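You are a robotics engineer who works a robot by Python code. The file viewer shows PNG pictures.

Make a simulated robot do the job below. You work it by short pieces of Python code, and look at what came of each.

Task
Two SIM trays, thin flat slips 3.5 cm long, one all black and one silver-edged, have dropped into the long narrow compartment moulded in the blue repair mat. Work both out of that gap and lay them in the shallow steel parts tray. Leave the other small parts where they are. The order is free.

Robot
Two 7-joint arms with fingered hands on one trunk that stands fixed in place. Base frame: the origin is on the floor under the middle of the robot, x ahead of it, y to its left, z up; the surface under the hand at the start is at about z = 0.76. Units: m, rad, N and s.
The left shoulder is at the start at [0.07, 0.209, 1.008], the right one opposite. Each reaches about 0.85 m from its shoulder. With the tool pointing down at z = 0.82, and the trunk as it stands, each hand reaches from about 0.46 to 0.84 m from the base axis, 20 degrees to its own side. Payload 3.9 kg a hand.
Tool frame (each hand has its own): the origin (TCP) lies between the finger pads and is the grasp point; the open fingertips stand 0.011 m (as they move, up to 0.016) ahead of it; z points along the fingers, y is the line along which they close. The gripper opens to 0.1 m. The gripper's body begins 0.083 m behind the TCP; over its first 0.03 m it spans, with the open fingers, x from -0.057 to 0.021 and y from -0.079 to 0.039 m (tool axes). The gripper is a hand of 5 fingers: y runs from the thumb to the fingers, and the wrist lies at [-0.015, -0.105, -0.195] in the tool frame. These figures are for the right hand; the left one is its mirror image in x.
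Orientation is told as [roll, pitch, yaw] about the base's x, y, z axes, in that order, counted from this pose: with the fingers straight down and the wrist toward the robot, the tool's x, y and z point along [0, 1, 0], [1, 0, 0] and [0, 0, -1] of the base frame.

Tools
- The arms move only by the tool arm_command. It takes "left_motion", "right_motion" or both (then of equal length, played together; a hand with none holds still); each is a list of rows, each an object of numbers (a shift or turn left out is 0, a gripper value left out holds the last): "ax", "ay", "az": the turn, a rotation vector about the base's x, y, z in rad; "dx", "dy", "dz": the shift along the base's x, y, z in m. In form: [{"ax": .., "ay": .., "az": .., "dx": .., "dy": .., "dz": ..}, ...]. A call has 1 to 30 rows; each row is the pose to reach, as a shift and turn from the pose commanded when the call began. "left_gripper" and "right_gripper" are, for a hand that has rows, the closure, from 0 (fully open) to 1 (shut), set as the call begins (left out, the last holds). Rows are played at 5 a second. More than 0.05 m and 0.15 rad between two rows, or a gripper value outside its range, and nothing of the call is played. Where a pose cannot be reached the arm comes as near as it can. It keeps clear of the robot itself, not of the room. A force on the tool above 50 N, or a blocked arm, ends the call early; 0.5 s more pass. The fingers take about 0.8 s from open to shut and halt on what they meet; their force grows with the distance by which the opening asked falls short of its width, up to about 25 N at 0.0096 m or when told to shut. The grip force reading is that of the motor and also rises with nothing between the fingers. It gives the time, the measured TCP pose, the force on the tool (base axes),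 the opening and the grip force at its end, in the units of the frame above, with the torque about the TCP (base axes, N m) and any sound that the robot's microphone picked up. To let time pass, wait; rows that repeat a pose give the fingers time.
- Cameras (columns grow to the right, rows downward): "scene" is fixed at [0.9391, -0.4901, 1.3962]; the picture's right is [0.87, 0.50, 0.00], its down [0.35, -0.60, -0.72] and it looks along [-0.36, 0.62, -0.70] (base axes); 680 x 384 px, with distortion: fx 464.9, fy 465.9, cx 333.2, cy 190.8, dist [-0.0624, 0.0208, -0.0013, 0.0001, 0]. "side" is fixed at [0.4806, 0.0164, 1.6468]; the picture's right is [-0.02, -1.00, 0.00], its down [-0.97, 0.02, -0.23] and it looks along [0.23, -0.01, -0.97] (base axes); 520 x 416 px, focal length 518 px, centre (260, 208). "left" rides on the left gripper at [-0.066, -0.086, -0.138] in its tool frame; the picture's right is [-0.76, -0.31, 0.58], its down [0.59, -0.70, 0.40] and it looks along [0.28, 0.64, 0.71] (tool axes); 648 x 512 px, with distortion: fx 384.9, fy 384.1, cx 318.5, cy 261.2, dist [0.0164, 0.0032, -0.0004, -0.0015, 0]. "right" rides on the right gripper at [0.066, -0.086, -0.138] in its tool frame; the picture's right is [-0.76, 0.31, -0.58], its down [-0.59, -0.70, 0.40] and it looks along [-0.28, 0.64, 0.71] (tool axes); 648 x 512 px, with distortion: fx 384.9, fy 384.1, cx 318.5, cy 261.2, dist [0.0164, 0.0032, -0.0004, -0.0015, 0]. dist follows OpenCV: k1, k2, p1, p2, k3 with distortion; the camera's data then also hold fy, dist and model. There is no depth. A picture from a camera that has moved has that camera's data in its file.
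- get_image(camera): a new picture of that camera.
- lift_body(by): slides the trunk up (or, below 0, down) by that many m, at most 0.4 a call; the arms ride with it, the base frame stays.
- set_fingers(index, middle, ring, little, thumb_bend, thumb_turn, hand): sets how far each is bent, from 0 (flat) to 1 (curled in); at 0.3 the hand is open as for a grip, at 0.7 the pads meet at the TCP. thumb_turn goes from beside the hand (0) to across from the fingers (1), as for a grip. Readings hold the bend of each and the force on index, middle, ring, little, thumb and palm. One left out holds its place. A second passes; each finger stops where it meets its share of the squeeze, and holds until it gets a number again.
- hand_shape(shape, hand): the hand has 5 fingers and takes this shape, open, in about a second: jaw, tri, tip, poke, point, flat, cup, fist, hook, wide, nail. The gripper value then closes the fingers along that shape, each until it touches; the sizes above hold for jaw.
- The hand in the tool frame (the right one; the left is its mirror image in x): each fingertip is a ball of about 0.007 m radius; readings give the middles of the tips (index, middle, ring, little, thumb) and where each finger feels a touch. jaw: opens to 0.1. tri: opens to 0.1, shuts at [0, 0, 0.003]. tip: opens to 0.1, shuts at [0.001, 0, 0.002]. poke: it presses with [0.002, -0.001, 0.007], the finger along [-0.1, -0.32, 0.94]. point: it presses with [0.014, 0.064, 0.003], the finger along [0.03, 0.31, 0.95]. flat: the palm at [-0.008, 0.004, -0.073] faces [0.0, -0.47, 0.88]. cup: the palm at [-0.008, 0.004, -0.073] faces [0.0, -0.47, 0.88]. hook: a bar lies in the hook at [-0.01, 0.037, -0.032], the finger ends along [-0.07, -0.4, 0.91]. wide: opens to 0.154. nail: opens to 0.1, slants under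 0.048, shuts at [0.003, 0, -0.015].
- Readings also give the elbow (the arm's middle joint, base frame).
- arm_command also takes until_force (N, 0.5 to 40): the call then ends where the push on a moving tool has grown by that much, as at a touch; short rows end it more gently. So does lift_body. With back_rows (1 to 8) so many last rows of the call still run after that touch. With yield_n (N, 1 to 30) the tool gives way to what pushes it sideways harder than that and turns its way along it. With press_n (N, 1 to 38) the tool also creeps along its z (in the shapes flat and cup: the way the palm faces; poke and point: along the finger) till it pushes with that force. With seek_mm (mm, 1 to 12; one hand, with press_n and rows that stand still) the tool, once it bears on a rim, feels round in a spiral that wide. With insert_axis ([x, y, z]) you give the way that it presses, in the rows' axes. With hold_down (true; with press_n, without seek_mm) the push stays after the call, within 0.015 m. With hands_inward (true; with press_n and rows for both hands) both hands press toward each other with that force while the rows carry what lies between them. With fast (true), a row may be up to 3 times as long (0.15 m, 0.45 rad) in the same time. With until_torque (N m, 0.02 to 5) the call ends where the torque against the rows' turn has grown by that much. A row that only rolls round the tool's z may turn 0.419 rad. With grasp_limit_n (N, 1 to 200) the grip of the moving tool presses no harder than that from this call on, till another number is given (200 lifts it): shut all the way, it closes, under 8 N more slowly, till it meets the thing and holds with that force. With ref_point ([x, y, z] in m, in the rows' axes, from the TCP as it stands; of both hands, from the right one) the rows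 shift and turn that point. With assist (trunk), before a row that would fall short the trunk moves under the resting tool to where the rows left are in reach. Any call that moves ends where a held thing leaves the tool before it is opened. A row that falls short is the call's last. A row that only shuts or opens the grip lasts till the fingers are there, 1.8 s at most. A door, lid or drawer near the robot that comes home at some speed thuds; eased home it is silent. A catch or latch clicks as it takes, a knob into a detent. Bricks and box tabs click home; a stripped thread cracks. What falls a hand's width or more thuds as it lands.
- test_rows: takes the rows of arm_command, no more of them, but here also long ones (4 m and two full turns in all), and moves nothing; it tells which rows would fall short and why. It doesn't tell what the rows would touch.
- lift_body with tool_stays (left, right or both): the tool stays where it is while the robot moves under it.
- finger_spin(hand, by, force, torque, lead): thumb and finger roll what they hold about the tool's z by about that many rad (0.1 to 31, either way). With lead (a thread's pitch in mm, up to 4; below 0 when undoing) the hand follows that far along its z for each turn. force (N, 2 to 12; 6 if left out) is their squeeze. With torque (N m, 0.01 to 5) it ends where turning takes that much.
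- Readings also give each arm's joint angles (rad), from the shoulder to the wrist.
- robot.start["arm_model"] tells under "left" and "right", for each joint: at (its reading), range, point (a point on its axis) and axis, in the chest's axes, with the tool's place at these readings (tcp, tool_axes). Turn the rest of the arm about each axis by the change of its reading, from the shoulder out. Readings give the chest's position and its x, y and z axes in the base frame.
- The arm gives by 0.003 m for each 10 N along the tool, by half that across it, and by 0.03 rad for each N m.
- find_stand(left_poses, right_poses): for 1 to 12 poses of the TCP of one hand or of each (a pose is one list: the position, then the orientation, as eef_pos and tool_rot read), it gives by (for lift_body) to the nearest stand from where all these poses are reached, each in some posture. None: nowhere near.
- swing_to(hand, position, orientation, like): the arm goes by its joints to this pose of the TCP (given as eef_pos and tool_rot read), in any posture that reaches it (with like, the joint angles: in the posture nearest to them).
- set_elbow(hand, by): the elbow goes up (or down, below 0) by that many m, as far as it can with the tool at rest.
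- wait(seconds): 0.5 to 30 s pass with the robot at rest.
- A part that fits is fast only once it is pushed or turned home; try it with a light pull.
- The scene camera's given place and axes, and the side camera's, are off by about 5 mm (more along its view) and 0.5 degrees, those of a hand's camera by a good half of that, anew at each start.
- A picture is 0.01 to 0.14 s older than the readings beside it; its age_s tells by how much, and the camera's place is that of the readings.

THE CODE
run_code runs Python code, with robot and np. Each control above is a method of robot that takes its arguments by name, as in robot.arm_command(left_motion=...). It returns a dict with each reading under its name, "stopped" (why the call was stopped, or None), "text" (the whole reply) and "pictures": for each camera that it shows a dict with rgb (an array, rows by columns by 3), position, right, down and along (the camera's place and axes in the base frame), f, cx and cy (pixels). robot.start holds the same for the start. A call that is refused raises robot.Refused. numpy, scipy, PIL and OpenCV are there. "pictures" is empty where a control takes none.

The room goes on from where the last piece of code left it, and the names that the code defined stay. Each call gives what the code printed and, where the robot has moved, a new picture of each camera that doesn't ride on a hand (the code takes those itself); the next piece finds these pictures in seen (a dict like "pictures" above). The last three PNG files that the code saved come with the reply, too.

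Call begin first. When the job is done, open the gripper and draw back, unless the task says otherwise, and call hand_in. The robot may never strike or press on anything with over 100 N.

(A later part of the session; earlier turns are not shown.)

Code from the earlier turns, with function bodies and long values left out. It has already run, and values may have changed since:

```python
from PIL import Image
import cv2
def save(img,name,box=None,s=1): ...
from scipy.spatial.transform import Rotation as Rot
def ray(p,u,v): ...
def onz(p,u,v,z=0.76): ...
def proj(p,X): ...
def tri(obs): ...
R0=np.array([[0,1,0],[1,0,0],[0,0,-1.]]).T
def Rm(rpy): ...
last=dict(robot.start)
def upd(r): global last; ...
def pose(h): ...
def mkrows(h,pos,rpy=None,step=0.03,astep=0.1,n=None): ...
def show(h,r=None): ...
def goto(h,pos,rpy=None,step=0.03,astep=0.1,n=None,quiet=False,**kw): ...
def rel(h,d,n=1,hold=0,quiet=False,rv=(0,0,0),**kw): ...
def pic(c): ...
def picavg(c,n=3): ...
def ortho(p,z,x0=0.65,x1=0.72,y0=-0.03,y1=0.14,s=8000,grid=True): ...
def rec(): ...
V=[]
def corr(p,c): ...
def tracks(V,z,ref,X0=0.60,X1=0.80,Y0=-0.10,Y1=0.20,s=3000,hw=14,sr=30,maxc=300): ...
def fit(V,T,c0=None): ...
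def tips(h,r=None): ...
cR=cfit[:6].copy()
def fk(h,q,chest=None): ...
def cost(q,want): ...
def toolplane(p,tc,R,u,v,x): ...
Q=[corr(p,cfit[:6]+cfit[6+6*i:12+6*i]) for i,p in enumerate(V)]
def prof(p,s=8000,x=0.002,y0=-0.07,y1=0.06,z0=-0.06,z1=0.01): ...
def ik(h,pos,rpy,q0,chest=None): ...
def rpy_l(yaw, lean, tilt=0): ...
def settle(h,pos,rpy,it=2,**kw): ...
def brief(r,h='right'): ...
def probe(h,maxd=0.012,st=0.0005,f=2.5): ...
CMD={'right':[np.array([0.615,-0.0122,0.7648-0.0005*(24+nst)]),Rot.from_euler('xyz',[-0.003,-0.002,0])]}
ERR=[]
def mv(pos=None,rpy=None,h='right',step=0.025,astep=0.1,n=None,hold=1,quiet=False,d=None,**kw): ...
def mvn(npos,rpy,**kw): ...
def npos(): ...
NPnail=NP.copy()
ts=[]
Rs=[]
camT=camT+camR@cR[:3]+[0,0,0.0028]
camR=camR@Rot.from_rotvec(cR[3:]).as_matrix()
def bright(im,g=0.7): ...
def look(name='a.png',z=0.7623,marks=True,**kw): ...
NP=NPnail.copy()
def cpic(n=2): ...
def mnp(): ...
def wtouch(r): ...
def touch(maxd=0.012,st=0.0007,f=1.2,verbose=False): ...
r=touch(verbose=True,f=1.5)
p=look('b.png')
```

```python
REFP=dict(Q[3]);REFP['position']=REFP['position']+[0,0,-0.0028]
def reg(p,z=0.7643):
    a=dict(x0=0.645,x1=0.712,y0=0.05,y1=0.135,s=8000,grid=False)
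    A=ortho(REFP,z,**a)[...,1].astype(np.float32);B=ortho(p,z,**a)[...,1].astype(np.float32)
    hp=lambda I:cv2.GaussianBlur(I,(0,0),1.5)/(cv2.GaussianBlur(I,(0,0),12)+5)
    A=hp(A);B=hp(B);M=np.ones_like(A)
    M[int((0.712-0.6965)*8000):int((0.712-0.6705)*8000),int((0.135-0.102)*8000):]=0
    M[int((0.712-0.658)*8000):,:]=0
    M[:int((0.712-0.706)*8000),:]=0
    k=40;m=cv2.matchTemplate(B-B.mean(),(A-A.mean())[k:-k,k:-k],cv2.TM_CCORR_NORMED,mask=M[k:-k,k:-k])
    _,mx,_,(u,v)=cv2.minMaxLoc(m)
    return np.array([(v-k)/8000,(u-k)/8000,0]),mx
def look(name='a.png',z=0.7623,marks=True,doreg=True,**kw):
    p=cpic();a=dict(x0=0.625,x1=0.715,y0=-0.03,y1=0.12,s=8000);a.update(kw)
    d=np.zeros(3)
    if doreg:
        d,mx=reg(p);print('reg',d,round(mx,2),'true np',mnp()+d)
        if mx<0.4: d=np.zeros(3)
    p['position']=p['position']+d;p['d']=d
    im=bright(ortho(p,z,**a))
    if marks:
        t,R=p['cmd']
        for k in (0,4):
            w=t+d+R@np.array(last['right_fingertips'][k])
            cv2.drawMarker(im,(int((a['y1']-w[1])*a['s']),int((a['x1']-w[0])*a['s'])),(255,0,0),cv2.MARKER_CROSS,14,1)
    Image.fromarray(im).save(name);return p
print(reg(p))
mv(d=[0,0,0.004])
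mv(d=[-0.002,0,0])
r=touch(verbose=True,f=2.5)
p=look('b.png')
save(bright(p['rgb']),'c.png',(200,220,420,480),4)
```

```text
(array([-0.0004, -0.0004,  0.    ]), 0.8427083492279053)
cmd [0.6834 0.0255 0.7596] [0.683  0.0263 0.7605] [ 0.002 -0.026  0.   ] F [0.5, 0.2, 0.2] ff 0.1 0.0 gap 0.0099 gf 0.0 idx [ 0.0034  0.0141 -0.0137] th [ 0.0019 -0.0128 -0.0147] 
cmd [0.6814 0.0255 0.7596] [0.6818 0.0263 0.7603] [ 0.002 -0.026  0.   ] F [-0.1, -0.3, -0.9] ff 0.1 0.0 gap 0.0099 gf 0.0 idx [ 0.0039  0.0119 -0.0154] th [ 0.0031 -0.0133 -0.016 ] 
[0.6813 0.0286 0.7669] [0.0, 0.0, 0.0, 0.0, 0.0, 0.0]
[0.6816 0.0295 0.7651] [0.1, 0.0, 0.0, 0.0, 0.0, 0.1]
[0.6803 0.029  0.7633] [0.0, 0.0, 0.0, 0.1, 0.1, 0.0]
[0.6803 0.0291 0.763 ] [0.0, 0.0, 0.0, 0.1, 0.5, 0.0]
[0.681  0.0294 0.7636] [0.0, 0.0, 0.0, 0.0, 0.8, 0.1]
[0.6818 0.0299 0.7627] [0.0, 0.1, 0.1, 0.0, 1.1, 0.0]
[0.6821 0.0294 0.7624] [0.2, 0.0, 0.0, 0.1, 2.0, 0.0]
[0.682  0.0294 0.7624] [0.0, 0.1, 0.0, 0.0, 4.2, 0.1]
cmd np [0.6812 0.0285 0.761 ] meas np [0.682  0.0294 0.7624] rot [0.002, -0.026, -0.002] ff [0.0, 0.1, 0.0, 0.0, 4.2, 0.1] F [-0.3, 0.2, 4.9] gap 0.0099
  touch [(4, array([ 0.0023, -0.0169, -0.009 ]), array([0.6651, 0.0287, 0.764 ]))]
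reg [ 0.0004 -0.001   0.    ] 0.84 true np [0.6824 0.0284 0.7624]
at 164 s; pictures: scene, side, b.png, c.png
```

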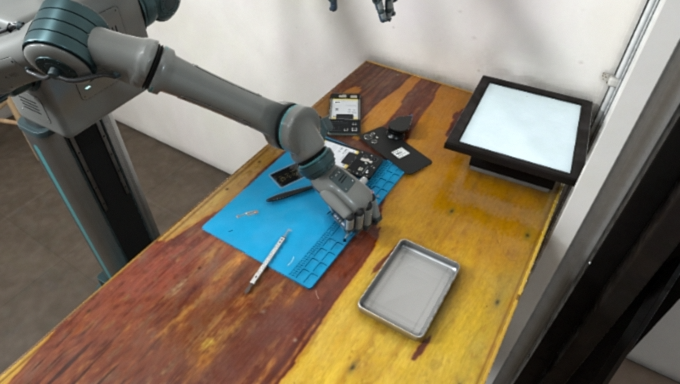

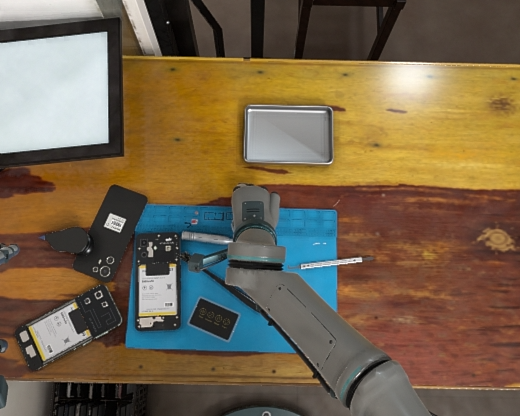

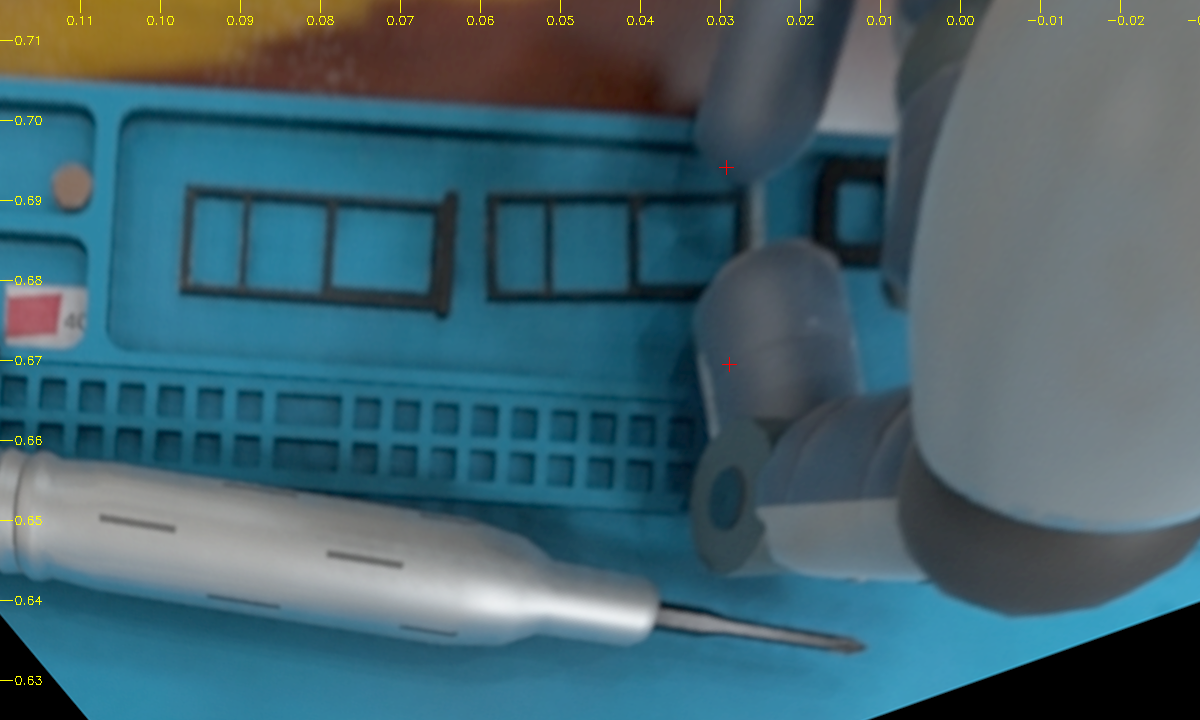

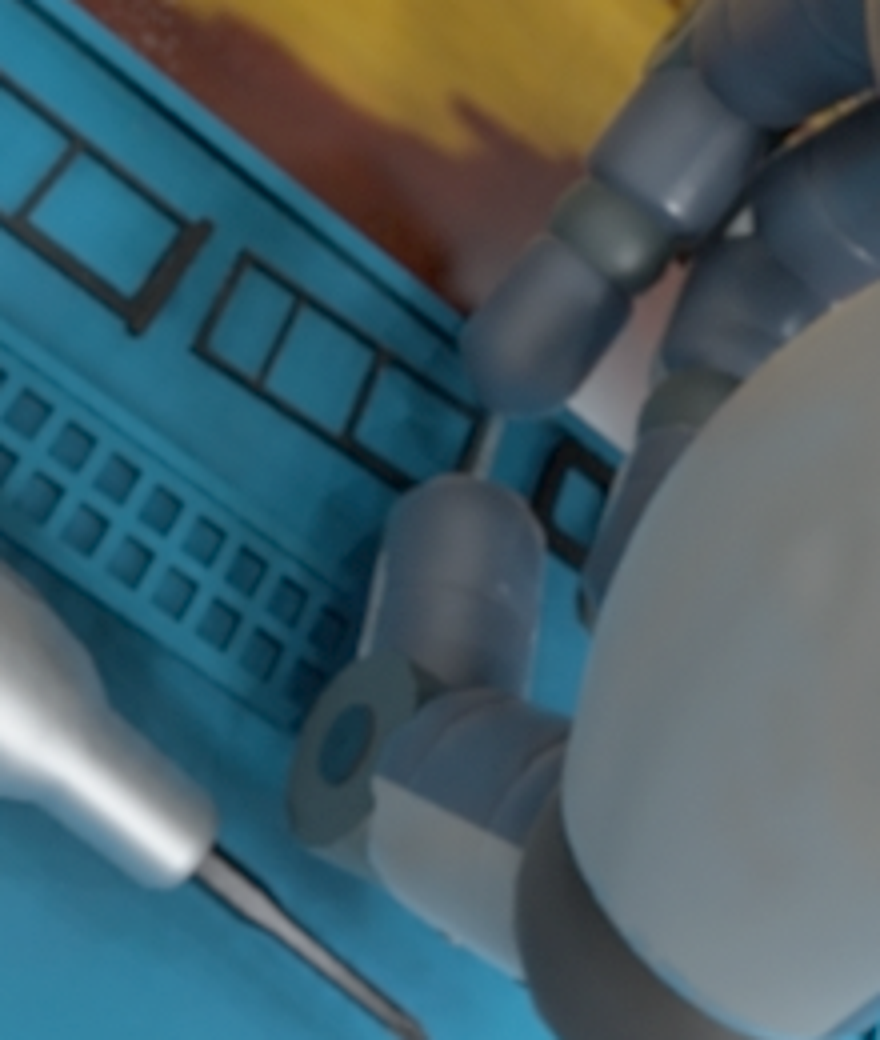

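```python
def rotabout(pt,rpy,d=(0,0,0),**kw):
    p0,r0=CMD['right'];r1=Rot.from_euler('xyz',rpy);pt=np.array(pt)
    return mv(pt+(r1*r0.inv()).apply(p0-pt)+np.array(d),rpy,**kw)
r=rotabout([0.665,0.029,0.7625],[0,0.015,0],d=[0,0,0.0005],n=2);print(mnp(),wtouch(r))
r=mv(right_gripper=1.0,grasp_limit_n=4,press_n=3,hold=7);print(mnp(),wtouch(r))
print(r['text'])
p=look('b.png')
save(bright(p['rgb']),'c.png',(200,220,420,480),4)
```

```text
cmd [0.681  0.0255 0.7538] [0.6813 0.0248 0.7567] [-0.001  0.013  0.003] F [1.0, 0.7, 4.5] ff 1.5 2.5 gap 0.0093 gf 0.0 idx [ 0.0039  0.0119 -0.0154] th [ 0.0031 -0.0119 -0.0147] 
[0.6814 0.0278 0.7637] [(0, array([ 0.006 ,  0.0131, -0.0087]), array([0.6945, 0.0308, 0.7652])), (4, array([ 0.0022, -0.0175, -0.0079]), array([0.6639, 0.027 , 0.7648]))]
cmd [0.6811 0.0246 0.7565] [0.6811 0.0246 0.7565] [-0.001  0.013  0.003] F [0.2, -0.7, 2.7] ff 4.1 4.7 gap 0.0084 gf 4.0 idx [ 0.0039  0.0119 -0.0154] th [ 0.0031 -0.0119 -0.0147] 
[0.6812 0.0276 0.7635] [(0, array([ 0.0001,  0.0087, -0.0076]), array([0.6899, 0.0247, 0.764 ])), (4, array([-0.0005, -0.0088, -0.0084]), array([0.6724, 0.0241, 0.765 ]))]
time: 166.8
left_eef_pos: [0.5322, 0.3132, 1.0188]
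left_tool_rot: [-0.001, -0.003, -0.001]
left_contact_force: [-0.5, -0.1, 0.7]
left_mean force: [0.11, -0.06, 0.18]
left_moment: [0.01, -0.02, -0.03]
left_finger_gap: 0.0996
left_grip_force: 0.1
left_shape: jaw
left_bend: [0.3, 0.3, 0.3, 0.3, 0.3, 0.98]
left_finger forces: [0.1, 0.1, 0.0, 0.1, 0.0, 0.0]
left_fingertips: [[-0.0059, 0.0545, 0.0006], [0.0102, 0.0574, 0.0042], [0.0289, 0.0582, 0.0], [0.0425, 0.0536, -0.0205], [-0.0002, -0.0582, 0.0031]]
left_joint angles: [2.955, 1.093, 0.532, 1.829, 1.419, 1.367, -3.011]
left_elbow: [0.1206, 0.4573, 1.1438]
right_eef_pos: [0.6811, 0.0246, 0.7565]
right_tool_rot: [-0.001, 0.013, 0.003]
right_contact_force: [0.2, -0.7, 2.7]
right_mean force: [0.69, 0.16, 2.99]
right_moment: [0.01, 0.01, 0.01]
right_finger_gap: 0.0084
right_grip_force: 4.0
right_shape: nail
right_bend: [0.76, 0.98, 0.99, 1.0, 0.48, 1.0]
right_finger forces: [4.1, 0.0, 0.1, 0.1, 4.7, 0.0]
right_fingertips: [[0.0039, 0.0119, -0.0154], [-0.0081, -0.0148, -0.044], [-0.0233, -0.0185, -0.05], [-0.0317, -0.017, -0.058], [0.0031, -0.0119, -0.0147]]
right_touch: [[0.0001, 0.0087, -0.0076], -, -, -, [-0.0005, -0.0088, -0.0084]]
right_joint angles: [2.019, -0.087, 0.588, 1.152, -1.1, -0.721, 1.372]
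right_elbow: [0.3399, -0.1658, 1.1111]
right joints allow a turn about the tool's z of: [0.698, -1.396]
trunk travel left (down, up): [-0.65, 0.19]
chest position: [-0.0007, -0.0016, 1.0071]
chest axes: [[1.0, 0.0, 0.0003], [0.0, 1.0, 0.0], [-0.0003, 0.0, 1.0]]
reg [0.0003 0.0005 0.    ] 0.86 true np [0.6814 0.0281 0.7635]
at 167 s; pictures: scene, side, b.png, c.png
```

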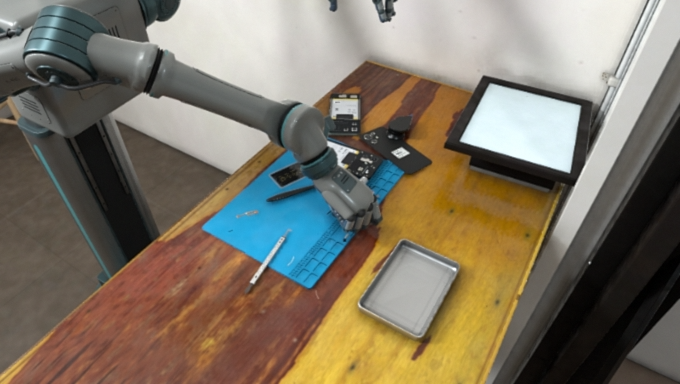

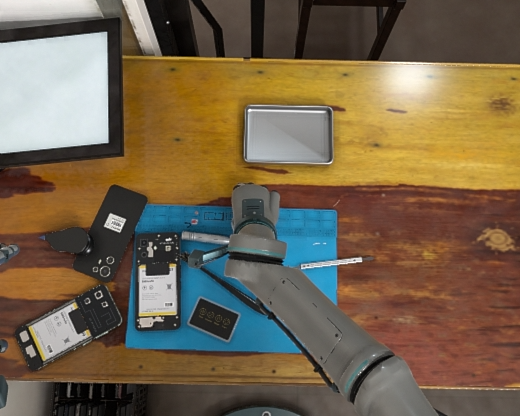

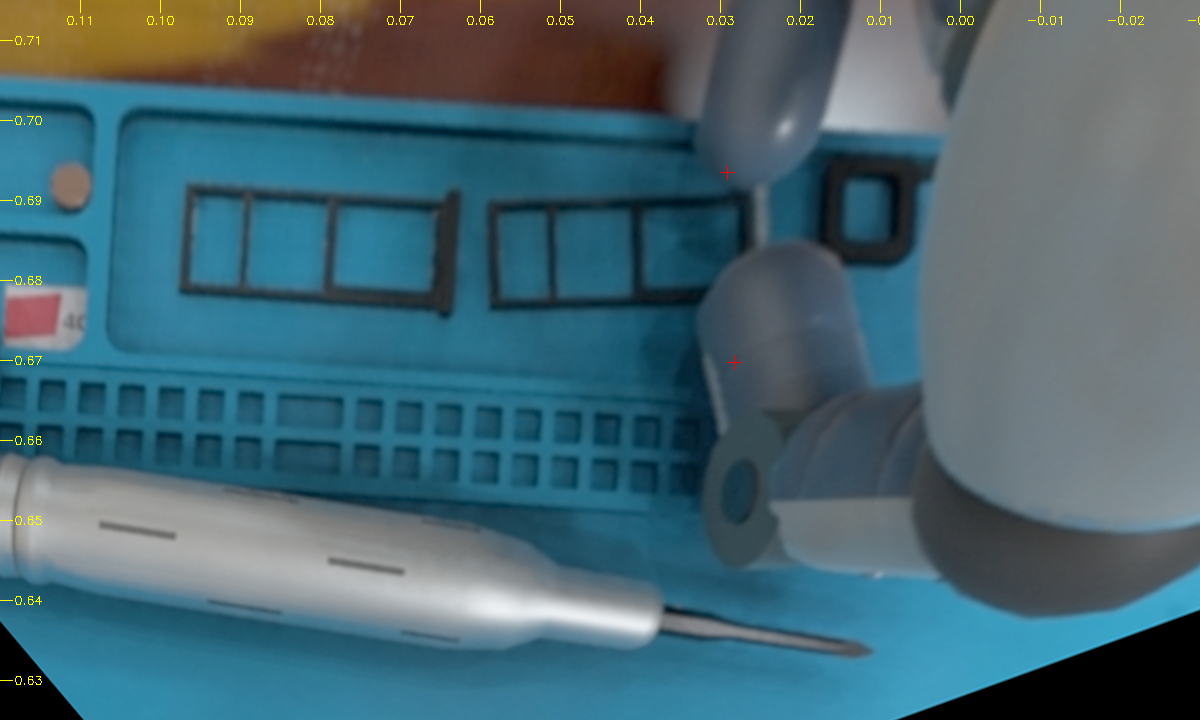

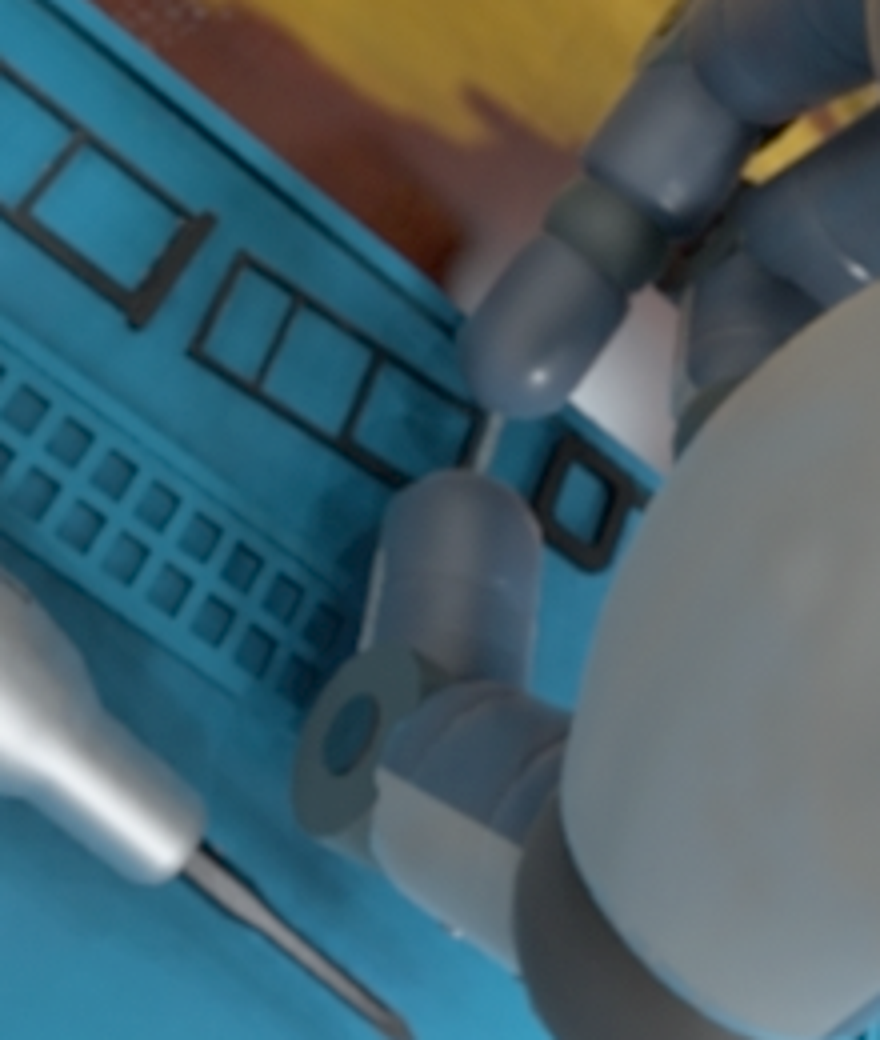

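```python
r=mv(d=[0,0,0.004],n=4);print(wtouch(r))
r=mv(d=[0,0,0.008],n=4);print(wtouch(r))
p=cpic()
save(bright(p['rgb']),'c.png',(200,220,420,480),4)
```

```text
cmd [0.6807 0.0264 0.7584] [0.6807 0.0264 0.7584] [-0.002  0.015  0.003] F [0.1, -0.2, 0.6] ff 0.0 0.0 gap 0.0001 gf 0.0 idx [ 0.0047  0.006  -0.016 ] th [ 0.003  -0.0067 -0.0149] stopped in row 5 (right hand): the held thing left the tool; the commanded pose is now the measured one
[]
cmd [0.6807 0.0264 0.7664] [0.681  0.0277 0.7661] [-0.002  0.013  0.003] F [-0.1, 0.7, -0.4] ff 0.0 0.0 gap 0.0001 gf 4.2 idx [ 0.0054  0.0039 -0.0167] th [ 0.0015 -0.0073 -0.0158] 
[]
at 170 s; pictures: scene, side, c.png
```

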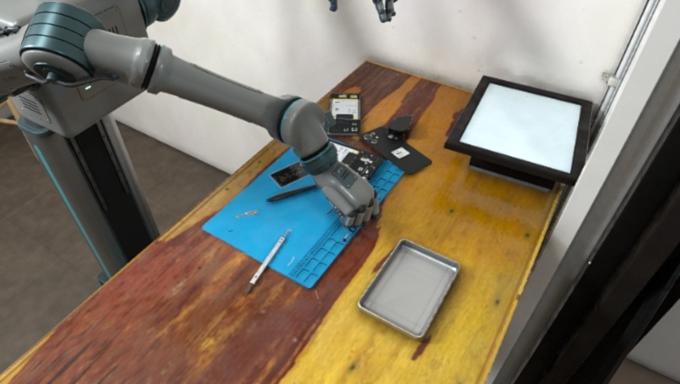

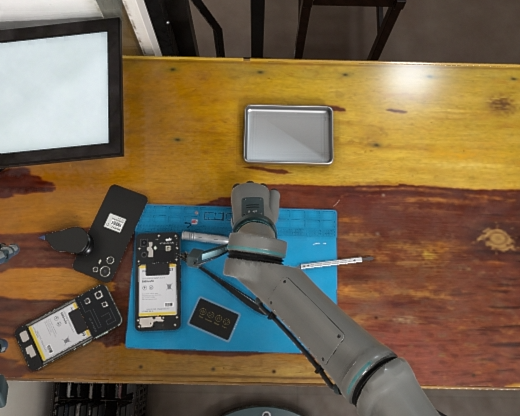

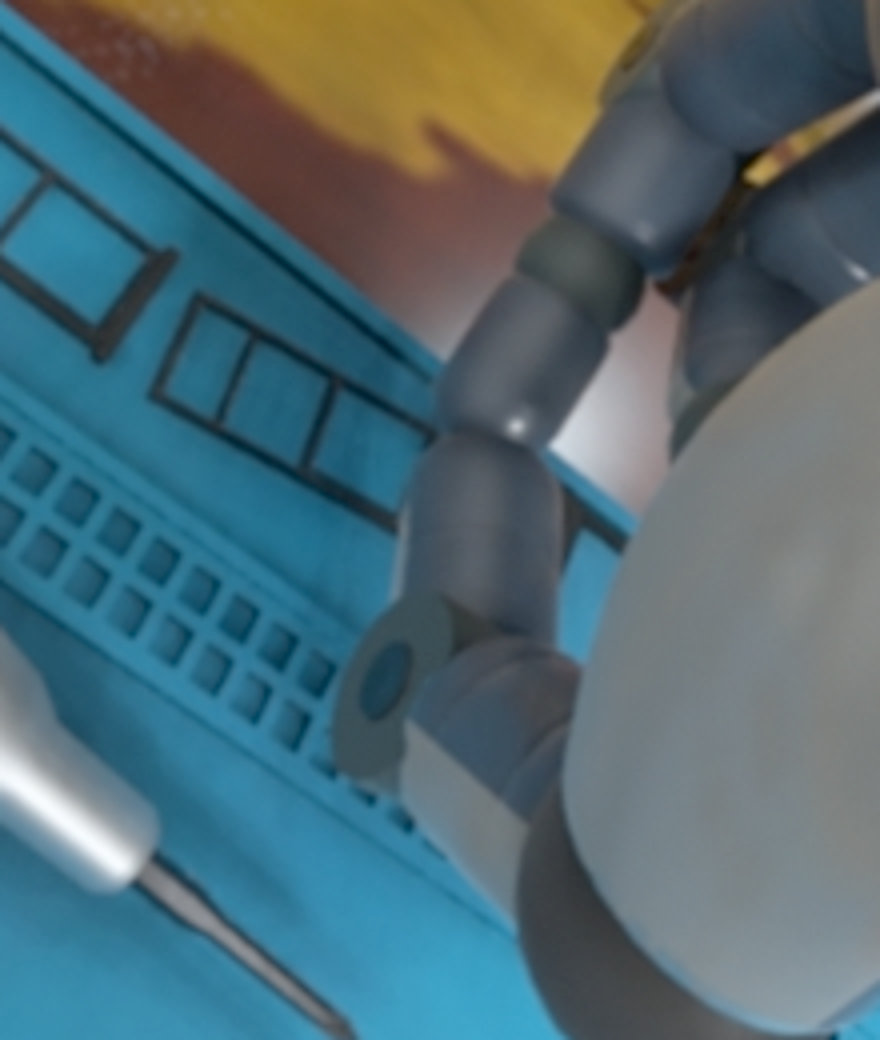

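```python
mv(right_gripper=0.85,d=[0,0,0.015],hold=3)
mvn([0.684,-0.01,0.795],[0,0,0]);p=look('a.png')
q0=np.array([1.8,0,0.8,0.8,-0.3,-1.2,-0.5])
for dz in (0,-0.05):
  for yaw in (1.35,1.25,1.15):
    for lean in (0,-0.05,-0.1):
        q,e=ik('right',np.array([0.684,0.045,0.755]),rpy_l(yaw,lean),q0,np.array([0,0,1.0085+dz]))
        print(dz,yaw,lean,q.round(2),round(e,2))
```

```text
cmd [0.6807 0.0264 0.7814] [0.6792 0.0255 0.7814] [-0.002  0.013  0.003] F [0.1, -0.3, 0.8] ff 0.1 0.0 gap 0.0147 gf 0.1 idx [ 0.0027  0.015  -0.0141] th [ 0.0022 -0.0149 -0.0165] 
cmd [ 0.684 -0.013  0.788] [ 0.6847 -0.0135  0.788 ] [-0.003  0.     0.003] F [0.0, -0.2, -0.2] ff 0.1 0.1 gap 0.0154 gf 0.1 idx [ 0.0027  0.015  -0.0141] th [ 0.0022 -0.0149 -0.0165] 
reg [-0.0009  0.004   0.    ] 0.25 true np [ 0.6838 -0.0065  0.795 ]
0 1.35 0 [ 1.57 -0.08  1.03  0.34 -0.11 -1.27 -0.82] 0.0
0 1.35 -0.05 [ 1.64  0.01  1.01  0.56 -0.18 -1.11 -0.84] 0.0
0 1.35 -0.1 [ 1.68  0.06  1.    0.69 -0.25 -1.   -0.85] 0.0
0 1.25 0 [ 1.65  0.01  0.99  0.58 -0.18 -1.08 -0.73] 0.0
0 1.25 -0.05 [ 1.69  0.06  0.97  0.7  -0.25 -0.97 -0.74] 0.0
0 1.25 -0.1 [ 1.72  0.08  0.95  0.79 -0.31 -0.88 -0.75] 0.0
0 1.15 0 [ 1.7   0.06  0.94  0.71 -0.24 -0.94 -0.64] 0.0
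0 1.15 -0.05 [ 1.74  0.08  0.92  0.8  -0.3  -0.85 -0.64] 0.0
0 1.15 -0.1 [ 1.77  0.09  0.89  0.87 -0.35 -0.77 -0.63] 0.0
-0.05 1.35 0 [ 1.68 -0.04  1.04  0.43 -0.1  -1.31 -0.74] 0.0
-0.05 1.35 -0.05 [ 1.73  0.03  1.02  0.6  -0.17 -1.17 -0.76] 0.0
-0.05 1.35 -0.1 [ 1.77  0.07  1.01  0.72 -0.23 -1.06 -0.78] 0.0
-0.05 1.25 0 [ 1.74  0.03  1.    0.62 -0.17 -1.14 -0.66] 0.0
-0.05 1.25 -0.05 [ 1.78  0.07  0.98  0.73 -0.22 -1.04 -0.67] 0.0
-0.05 1.25 -0.1 [ 1.81  0.1   0.96  0.82 -0.28 -0.95 -0.68] 0.0
-0.05 1.15 0 [ 1.79  0.07  0.95  0.74 -0.22 -1.01 -0.57] 0.0
-0.05 1.15 -0.05 [ 1.83  0.09  0.93  0.83 -0.27 -0.92 -0.57] 0.0
-0.05 1.15 -0.1 [ 1.86  0.11  0.9   0.9  -0.33 -0.84 -0.57] 0.0
at 172 s; pictures: scene, side, a.png
```

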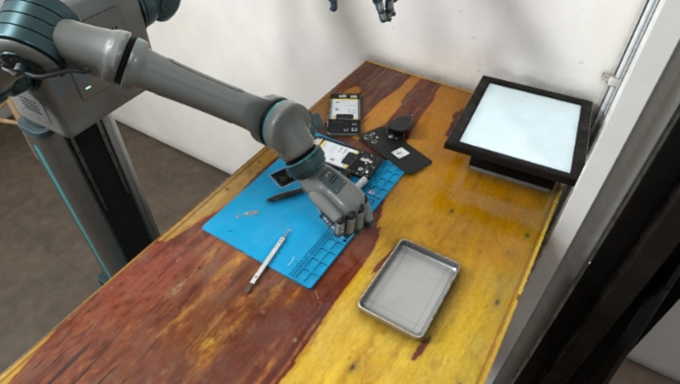

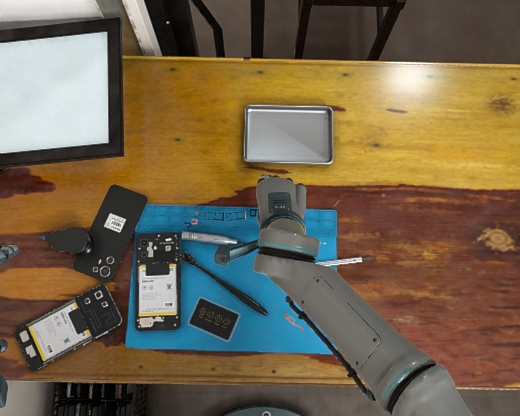

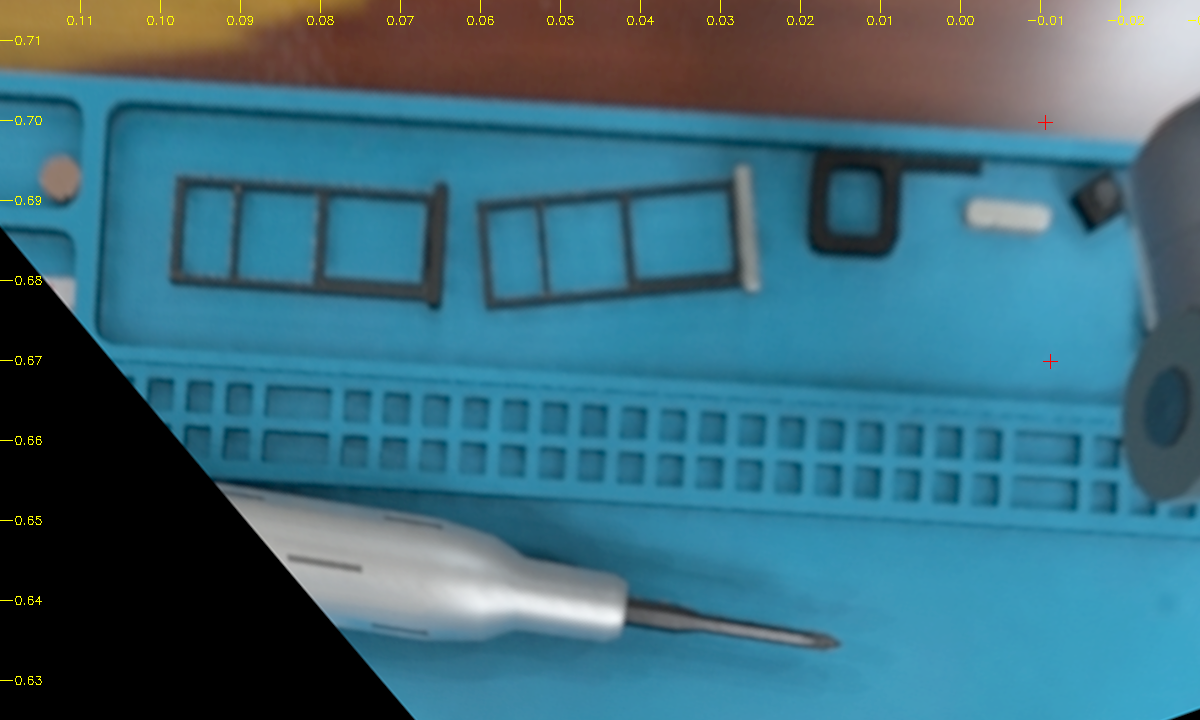

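```python
mv(d=[0,0,0.015],quiet=True)
r=upd(robot.hand_shape(shape='poke',hand='right'));print(r['right_fingertips'])
NPpoke=np.array([0.0028,0.0042,0.008]);NP=NPpoke.copy()
mvn([0.6836,0.0725,0.778],[0,0,0]);mvn([0.6836,0.0725,0.7665],[0,0,0])
r=touch(verbose=True,f=0.6,st=0.0005)
p=look('b.png')
```

```text
[[0.003, 0.0057, 0.0009], [-0.0093, -0.0099, -0.0274], [-0.0246, -0.0133, -0.0317], [-0.0375, -0.0132, -0.0403], [0.0118, 0.0007, -0.0361]]
cmd [0.6794 0.0697 0.786 ] [0.6796 0.0685 0.7866] [-0.005  0.002  0.003] F [-0.6, -0.1, -0.3] ff 0.0 0.0 gap 0.0 gf 0.0 idx [0.0033 0.0016 0.0002] th [ 0.0056 -0.0028 -0.0394] 
cmd [0.6794 0.0697 0.7745] [0.6797 0.0681 0.7755] [-0.003  0.002  0.001] F [0.3, -0.4, 0.6] ff 0.0 0.0 gap 0.0 gf 0.1 idx [0.0033 0.0016 0.0002] th [ 0.0056 -0.0028 -0.0394] 
[0.6836 0.0716 0.7658] [0.0, 0.0, 0.0, 0.0, 0.1, 0.1]
[0.6844 0.0712 0.7638] [0.0, 0.0, 0.0, 0.0, 0.1, 0.1]
[0.6831 0.0725 0.7642] [0.0, 0.0, 0.1, 0.0, 0.0, 0.0]
[0.683  0.0725 0.7643] [0.0, 0.0, 0.0, 0.0, 0.0, 0.1]
[0.6836 0.07   0.7634] [0.0, 0.0, 0.1, 0.0, 0.0, 0.0]
[0.6838 0.07   0.7635] [0.0, 0.0, 0.1, 0.1, 0.1, 0.0]
[0.6837 0.0699 0.7627] [0.2, 0.0, 0.0, 0.0, 0.0, 0.0]
[0.6837 0.07   0.7627] [0.3, 0.1, 0.0, 0.1, 0.1, 0.0]
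[0.6834 0.0715 0.7624] [1.7, 0.0, 0.0, 0.0, 0.0, 0.0]
cmd np [0.6836 0.0725 0.762 ] meas np [0.6834 0.0715 0.7624] rot [-0.005, 0.0, 0.003] ff [1.7, 0.0, 0.0, 0.0, 0.0, 0.0] F [-0.4, 0.9, 2.8] gap 0.0
  touch [(0, array([-0.0021,  0.0044,  0.0069]), array([0.6836, 0.0666, 0.7635]))]
reg [ 0.0006 -0.0008  0.    ] 0.71 true np [0.684  0.0707 0.7624]
at 181 s; pictures: scene, side, b.png
```

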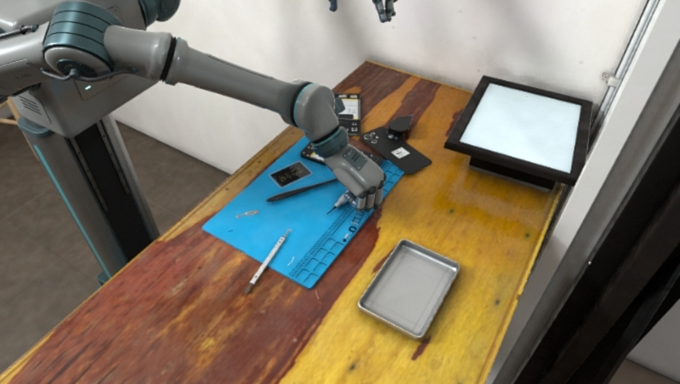

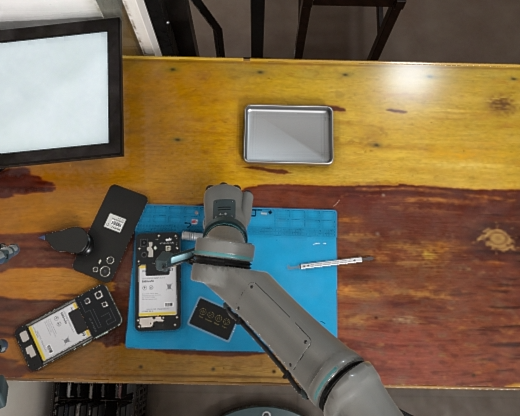

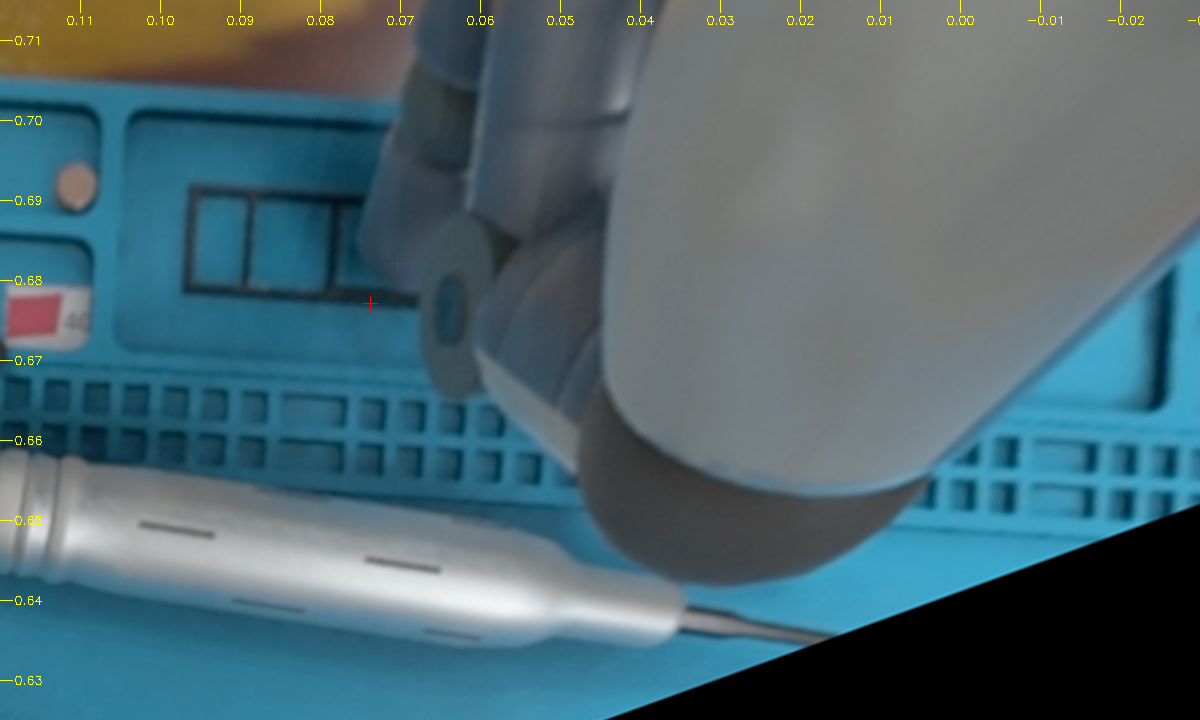

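```python
r=mv(d=[0.0002,0.002,0],n=2);print(mnp(),wtouch(r))
r=mv(d=[0.0002,0.002,0],n=2);print(mnp(),wtouch(r))
p=look('b.png')
```

```text
cmd [0.6796 0.0717 0.77  ] [0.6797 0.0694 0.7707] [-0.003  0.002  0.001] F [-0.2, -0.5, 1.1] ff 1.3 0.0 gap 0.0 gf 0.0 idx [0.0023 0.0022 0.0004] th [ 0.0056 -0.0028 -0.0394] 
[0.6839 0.0722 0.7627] [(0, array([0.0063, 0.0042, 0.0077]), array([0.6839, 0.0757, 0.763 ]))]
cmd [0.6798 0.0737 0.77  ] [0.6801 0.0729 0.7697] [-0.003  0.     0.001] F [-0.7, -1.1, 1.9] ff 2.1 0.0 gap 0.0 gf 0.0 idx [0.0023 0.0022 0.0004] th [ 0.0056 -0.0028 -0.0394] 
[0.6843 0.0757 0.7617] [(0, array([0.0063, 0.0053, 0.0078]), array([0.6854, 0.0792, 0.7619]))]
reg [ 0.0009 -0.0013  0.    ] 0.67 true np [0.6852 0.0744 0.7617]
at 183 s; pictures: scene, side, b.png
```

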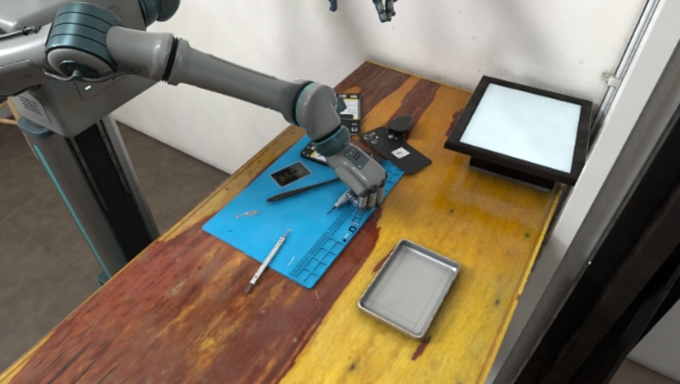

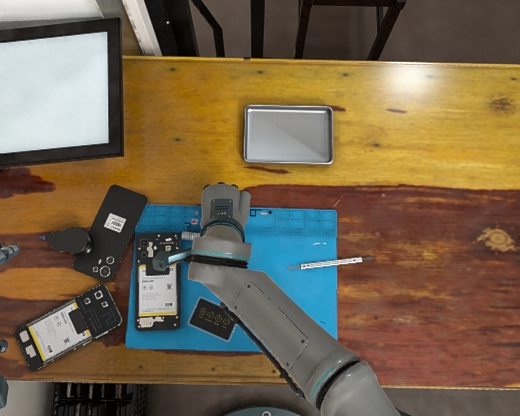

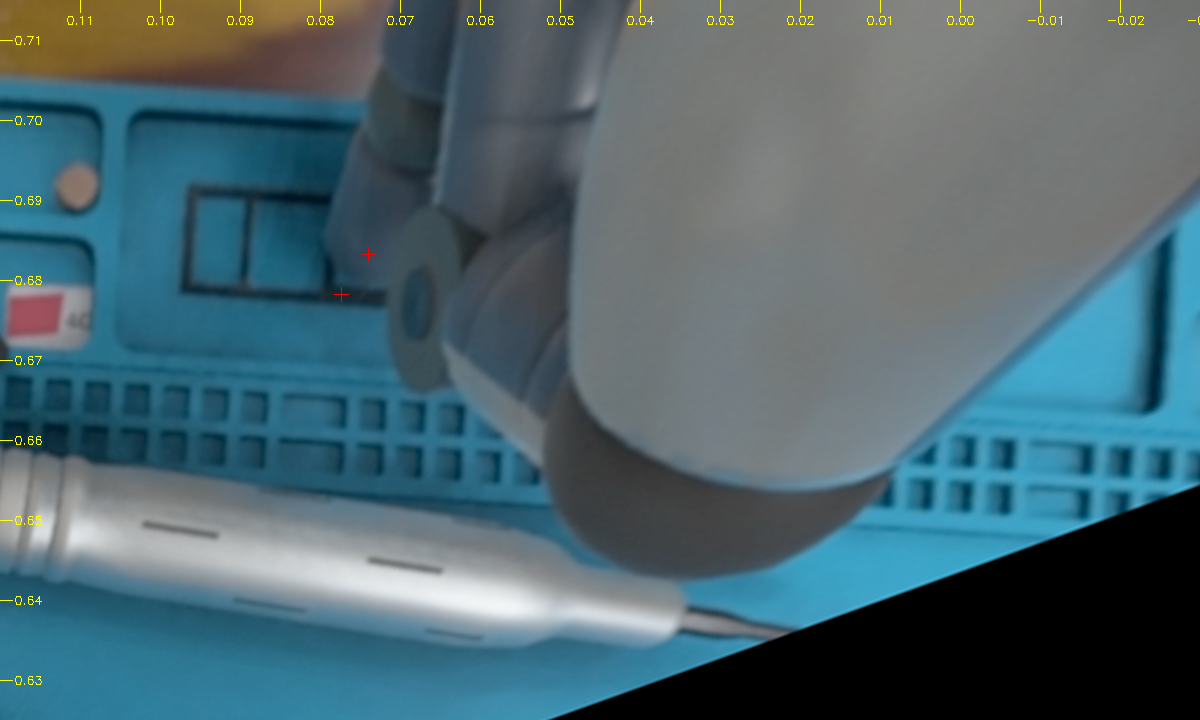

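```python
r=mv(d=[0.0,0.0015,0],n=2);print(mnp(),wtouch(r))
r=mv(d=[0.0,0.0015,0],n=2);print(mnp(),wtouch(r))
p=look('b.png')
```

```text
cmd [0.6798 0.0752 0.77  ] [0.6797 0.0746 0.7708] [-0.005  0.002  0.003] F [0.5, 1.2, -0.6] ff 0.0 0.1 gap 0.0 gf 0.0 idx [0.0023 0.0022 0.0004] th [ 0.0056 -0.0028 -0.0394] 
[0.6839 0.0774 0.7628] []
cmd [0.6798 0.0767 0.77  ] [0.68   0.0754 0.7703] [-0.005  0.002  0.003] F [-1.0, 0.4, -0.2] ff 0.3 0.1 gap 0.0 gf 0.0 idx [0.0023 0.0022 0.0004] th [ 0.0056 -0.0028 -0.0394] 
[0.6842 0.0782 0.7623] [(0, array([0.0064, 0.0054, 0.0075]), array([0.6854, 0.0818, 0.7628]))]
reg [ 0.0009 -0.0004  0.    ] 0.65 true np [0.6851 0.0778 0.7623]
at 185 s; pictures: scene, side, b.png
```

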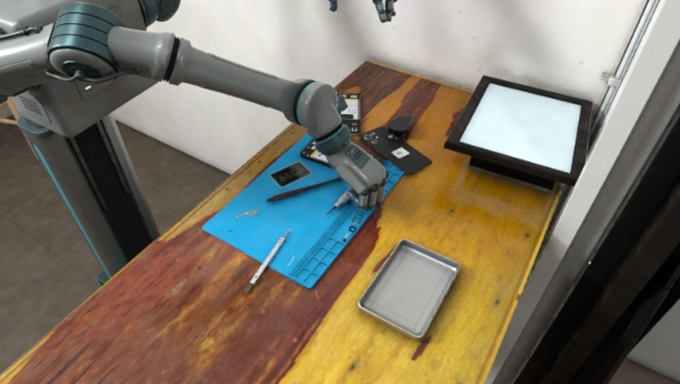

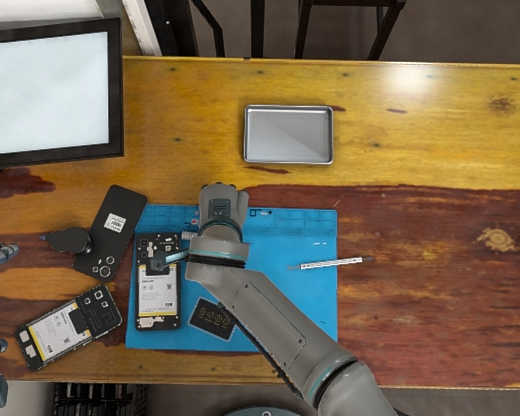

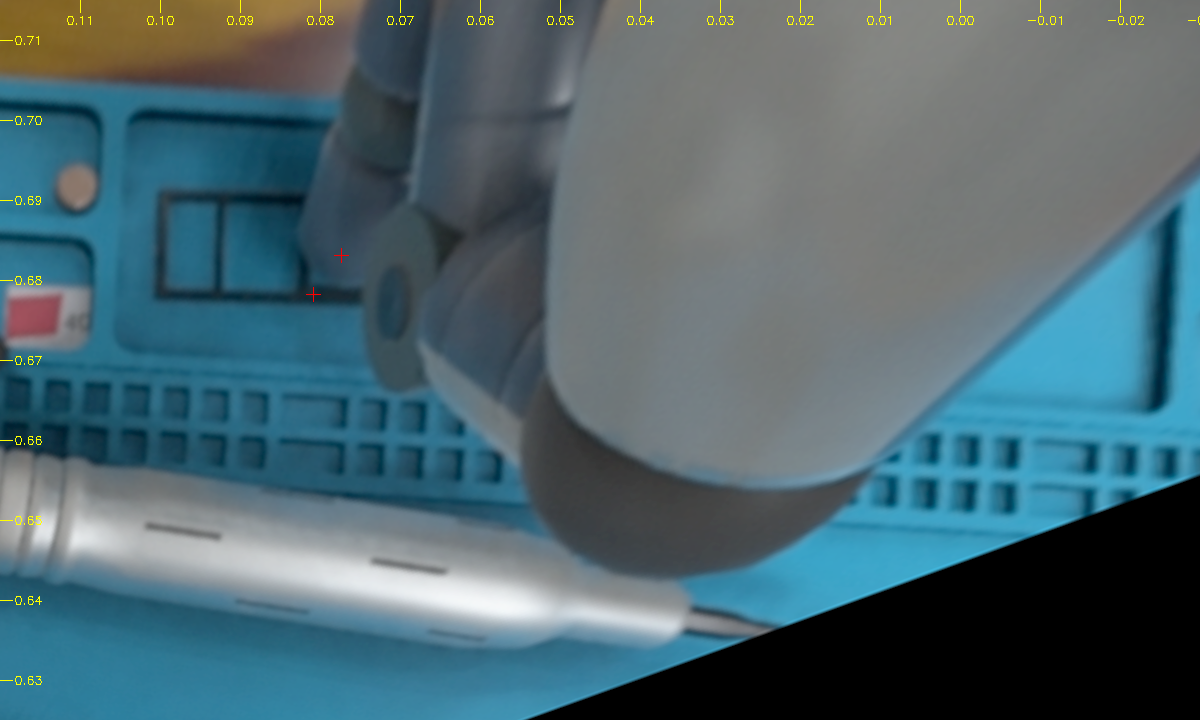

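```python
r=mv(d=[0.0005,0.003,0],n=3);print(mnp(),wtouch(r))
mv(d=[0,-0.001,0.008],n=2,quiet=True)
mvn([0.6835,0.0355,0.770],[0,0,0]);p=look('a.png')
mvn([0.6835,0.0355,0.7655],[0,0,0])
r=touch(verbose=True,f=0.4,st=0.0005)
p=look('b.png')
```

```text
cmd [0.6803 0.0797 0.77  ] [0.6804 0.0788 0.77  ] [-0.005  0.     0.001] F [0.3, -0.4, 1.8] ff 2.0 0.0 gap 0.0 gf 0.0 idx [0.0023 0.0022 0.0004] th [ 0.0056 -0.0028 -0.0394] 
[0.6846 0.0816 0.762 ] [(0, array([0.0046, 0.0046, 0.0079]), array([0.685 , 0.0834, 0.7621]))]
cmd [0.6793 0.0327 0.778 ] [0.6781 0.0333 0.779 ] [-0.003  0.     0.003] F [-0.1, -1.0, -0.3] ff 0.0 0.0 gap 0.0 gf 0.0 idx [0.0023 0.0022 0.0004] th [ 0.0056 -0.0028 -0.0394] 
reg [ 0.0004 -0.0013  0.    ] 0.86 true np [0.6827 0.0348 0.771 ]
cmd [0.6793 0.0327 0.7735] [0.6782 0.0324 0.7727] [-0.005  0.002  0.001] F [0.5, -0.1, 0.1] ff 0.0 0.1 gap 0.0 gf 0.1 idx [0.0023 0.0022 0.0004] th [ 0.0056 -0.0028 -0.0394] 
[0.684  0.0343 0.7644] [0.0, 0.1, 0.0, 0.0, 0.0, 0.0]
[0.684  0.0344 0.7645] [0.0, 0.0, 0.0, 0.0, 0.0, 0.0]
[0.6827 0.0358 0.7635] [0.0, 0.1, 0.0, 0.0, 0.0, 0.0]
[0.6827 0.0359 0.7636] [0.1, 0.1, 0.0, 0.0, 0.0, 0.1]
[0.6836 0.0347 0.763 ] [0.1, 0.0, 0.1, 0.1, 0.0, 0.0]
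[0.6836 0.0347 0.763 ] [0.0, 0.1, 0.0, 0.1, 0.0, 0.0]
[0.6837 0.0347 0.7627] [0.8, 0.0, 0.0, 0.0, 0.0, 0.0]
cmd np [0.6835 0.0355 0.762 ] meas np [0.6837 0.0347 0.7627] rot [-0.003, 0.0, 0.001] ff [0.8, 0.0, 0.0, 0.0, 0.0, 0.0] F [-0.3, -0.1, 0.4] gap 0.0
  touch [(0, array([0.0051, 0.0043, 0.0075]), array([0.6838, 0.037 , 0.7632]))]
reg [-0.0001 -0.001   0.    ] 0.86 true np [0.6836 0.0337 0.7627]
at 192 s; pictures: scene, side, a.png, b.png
```

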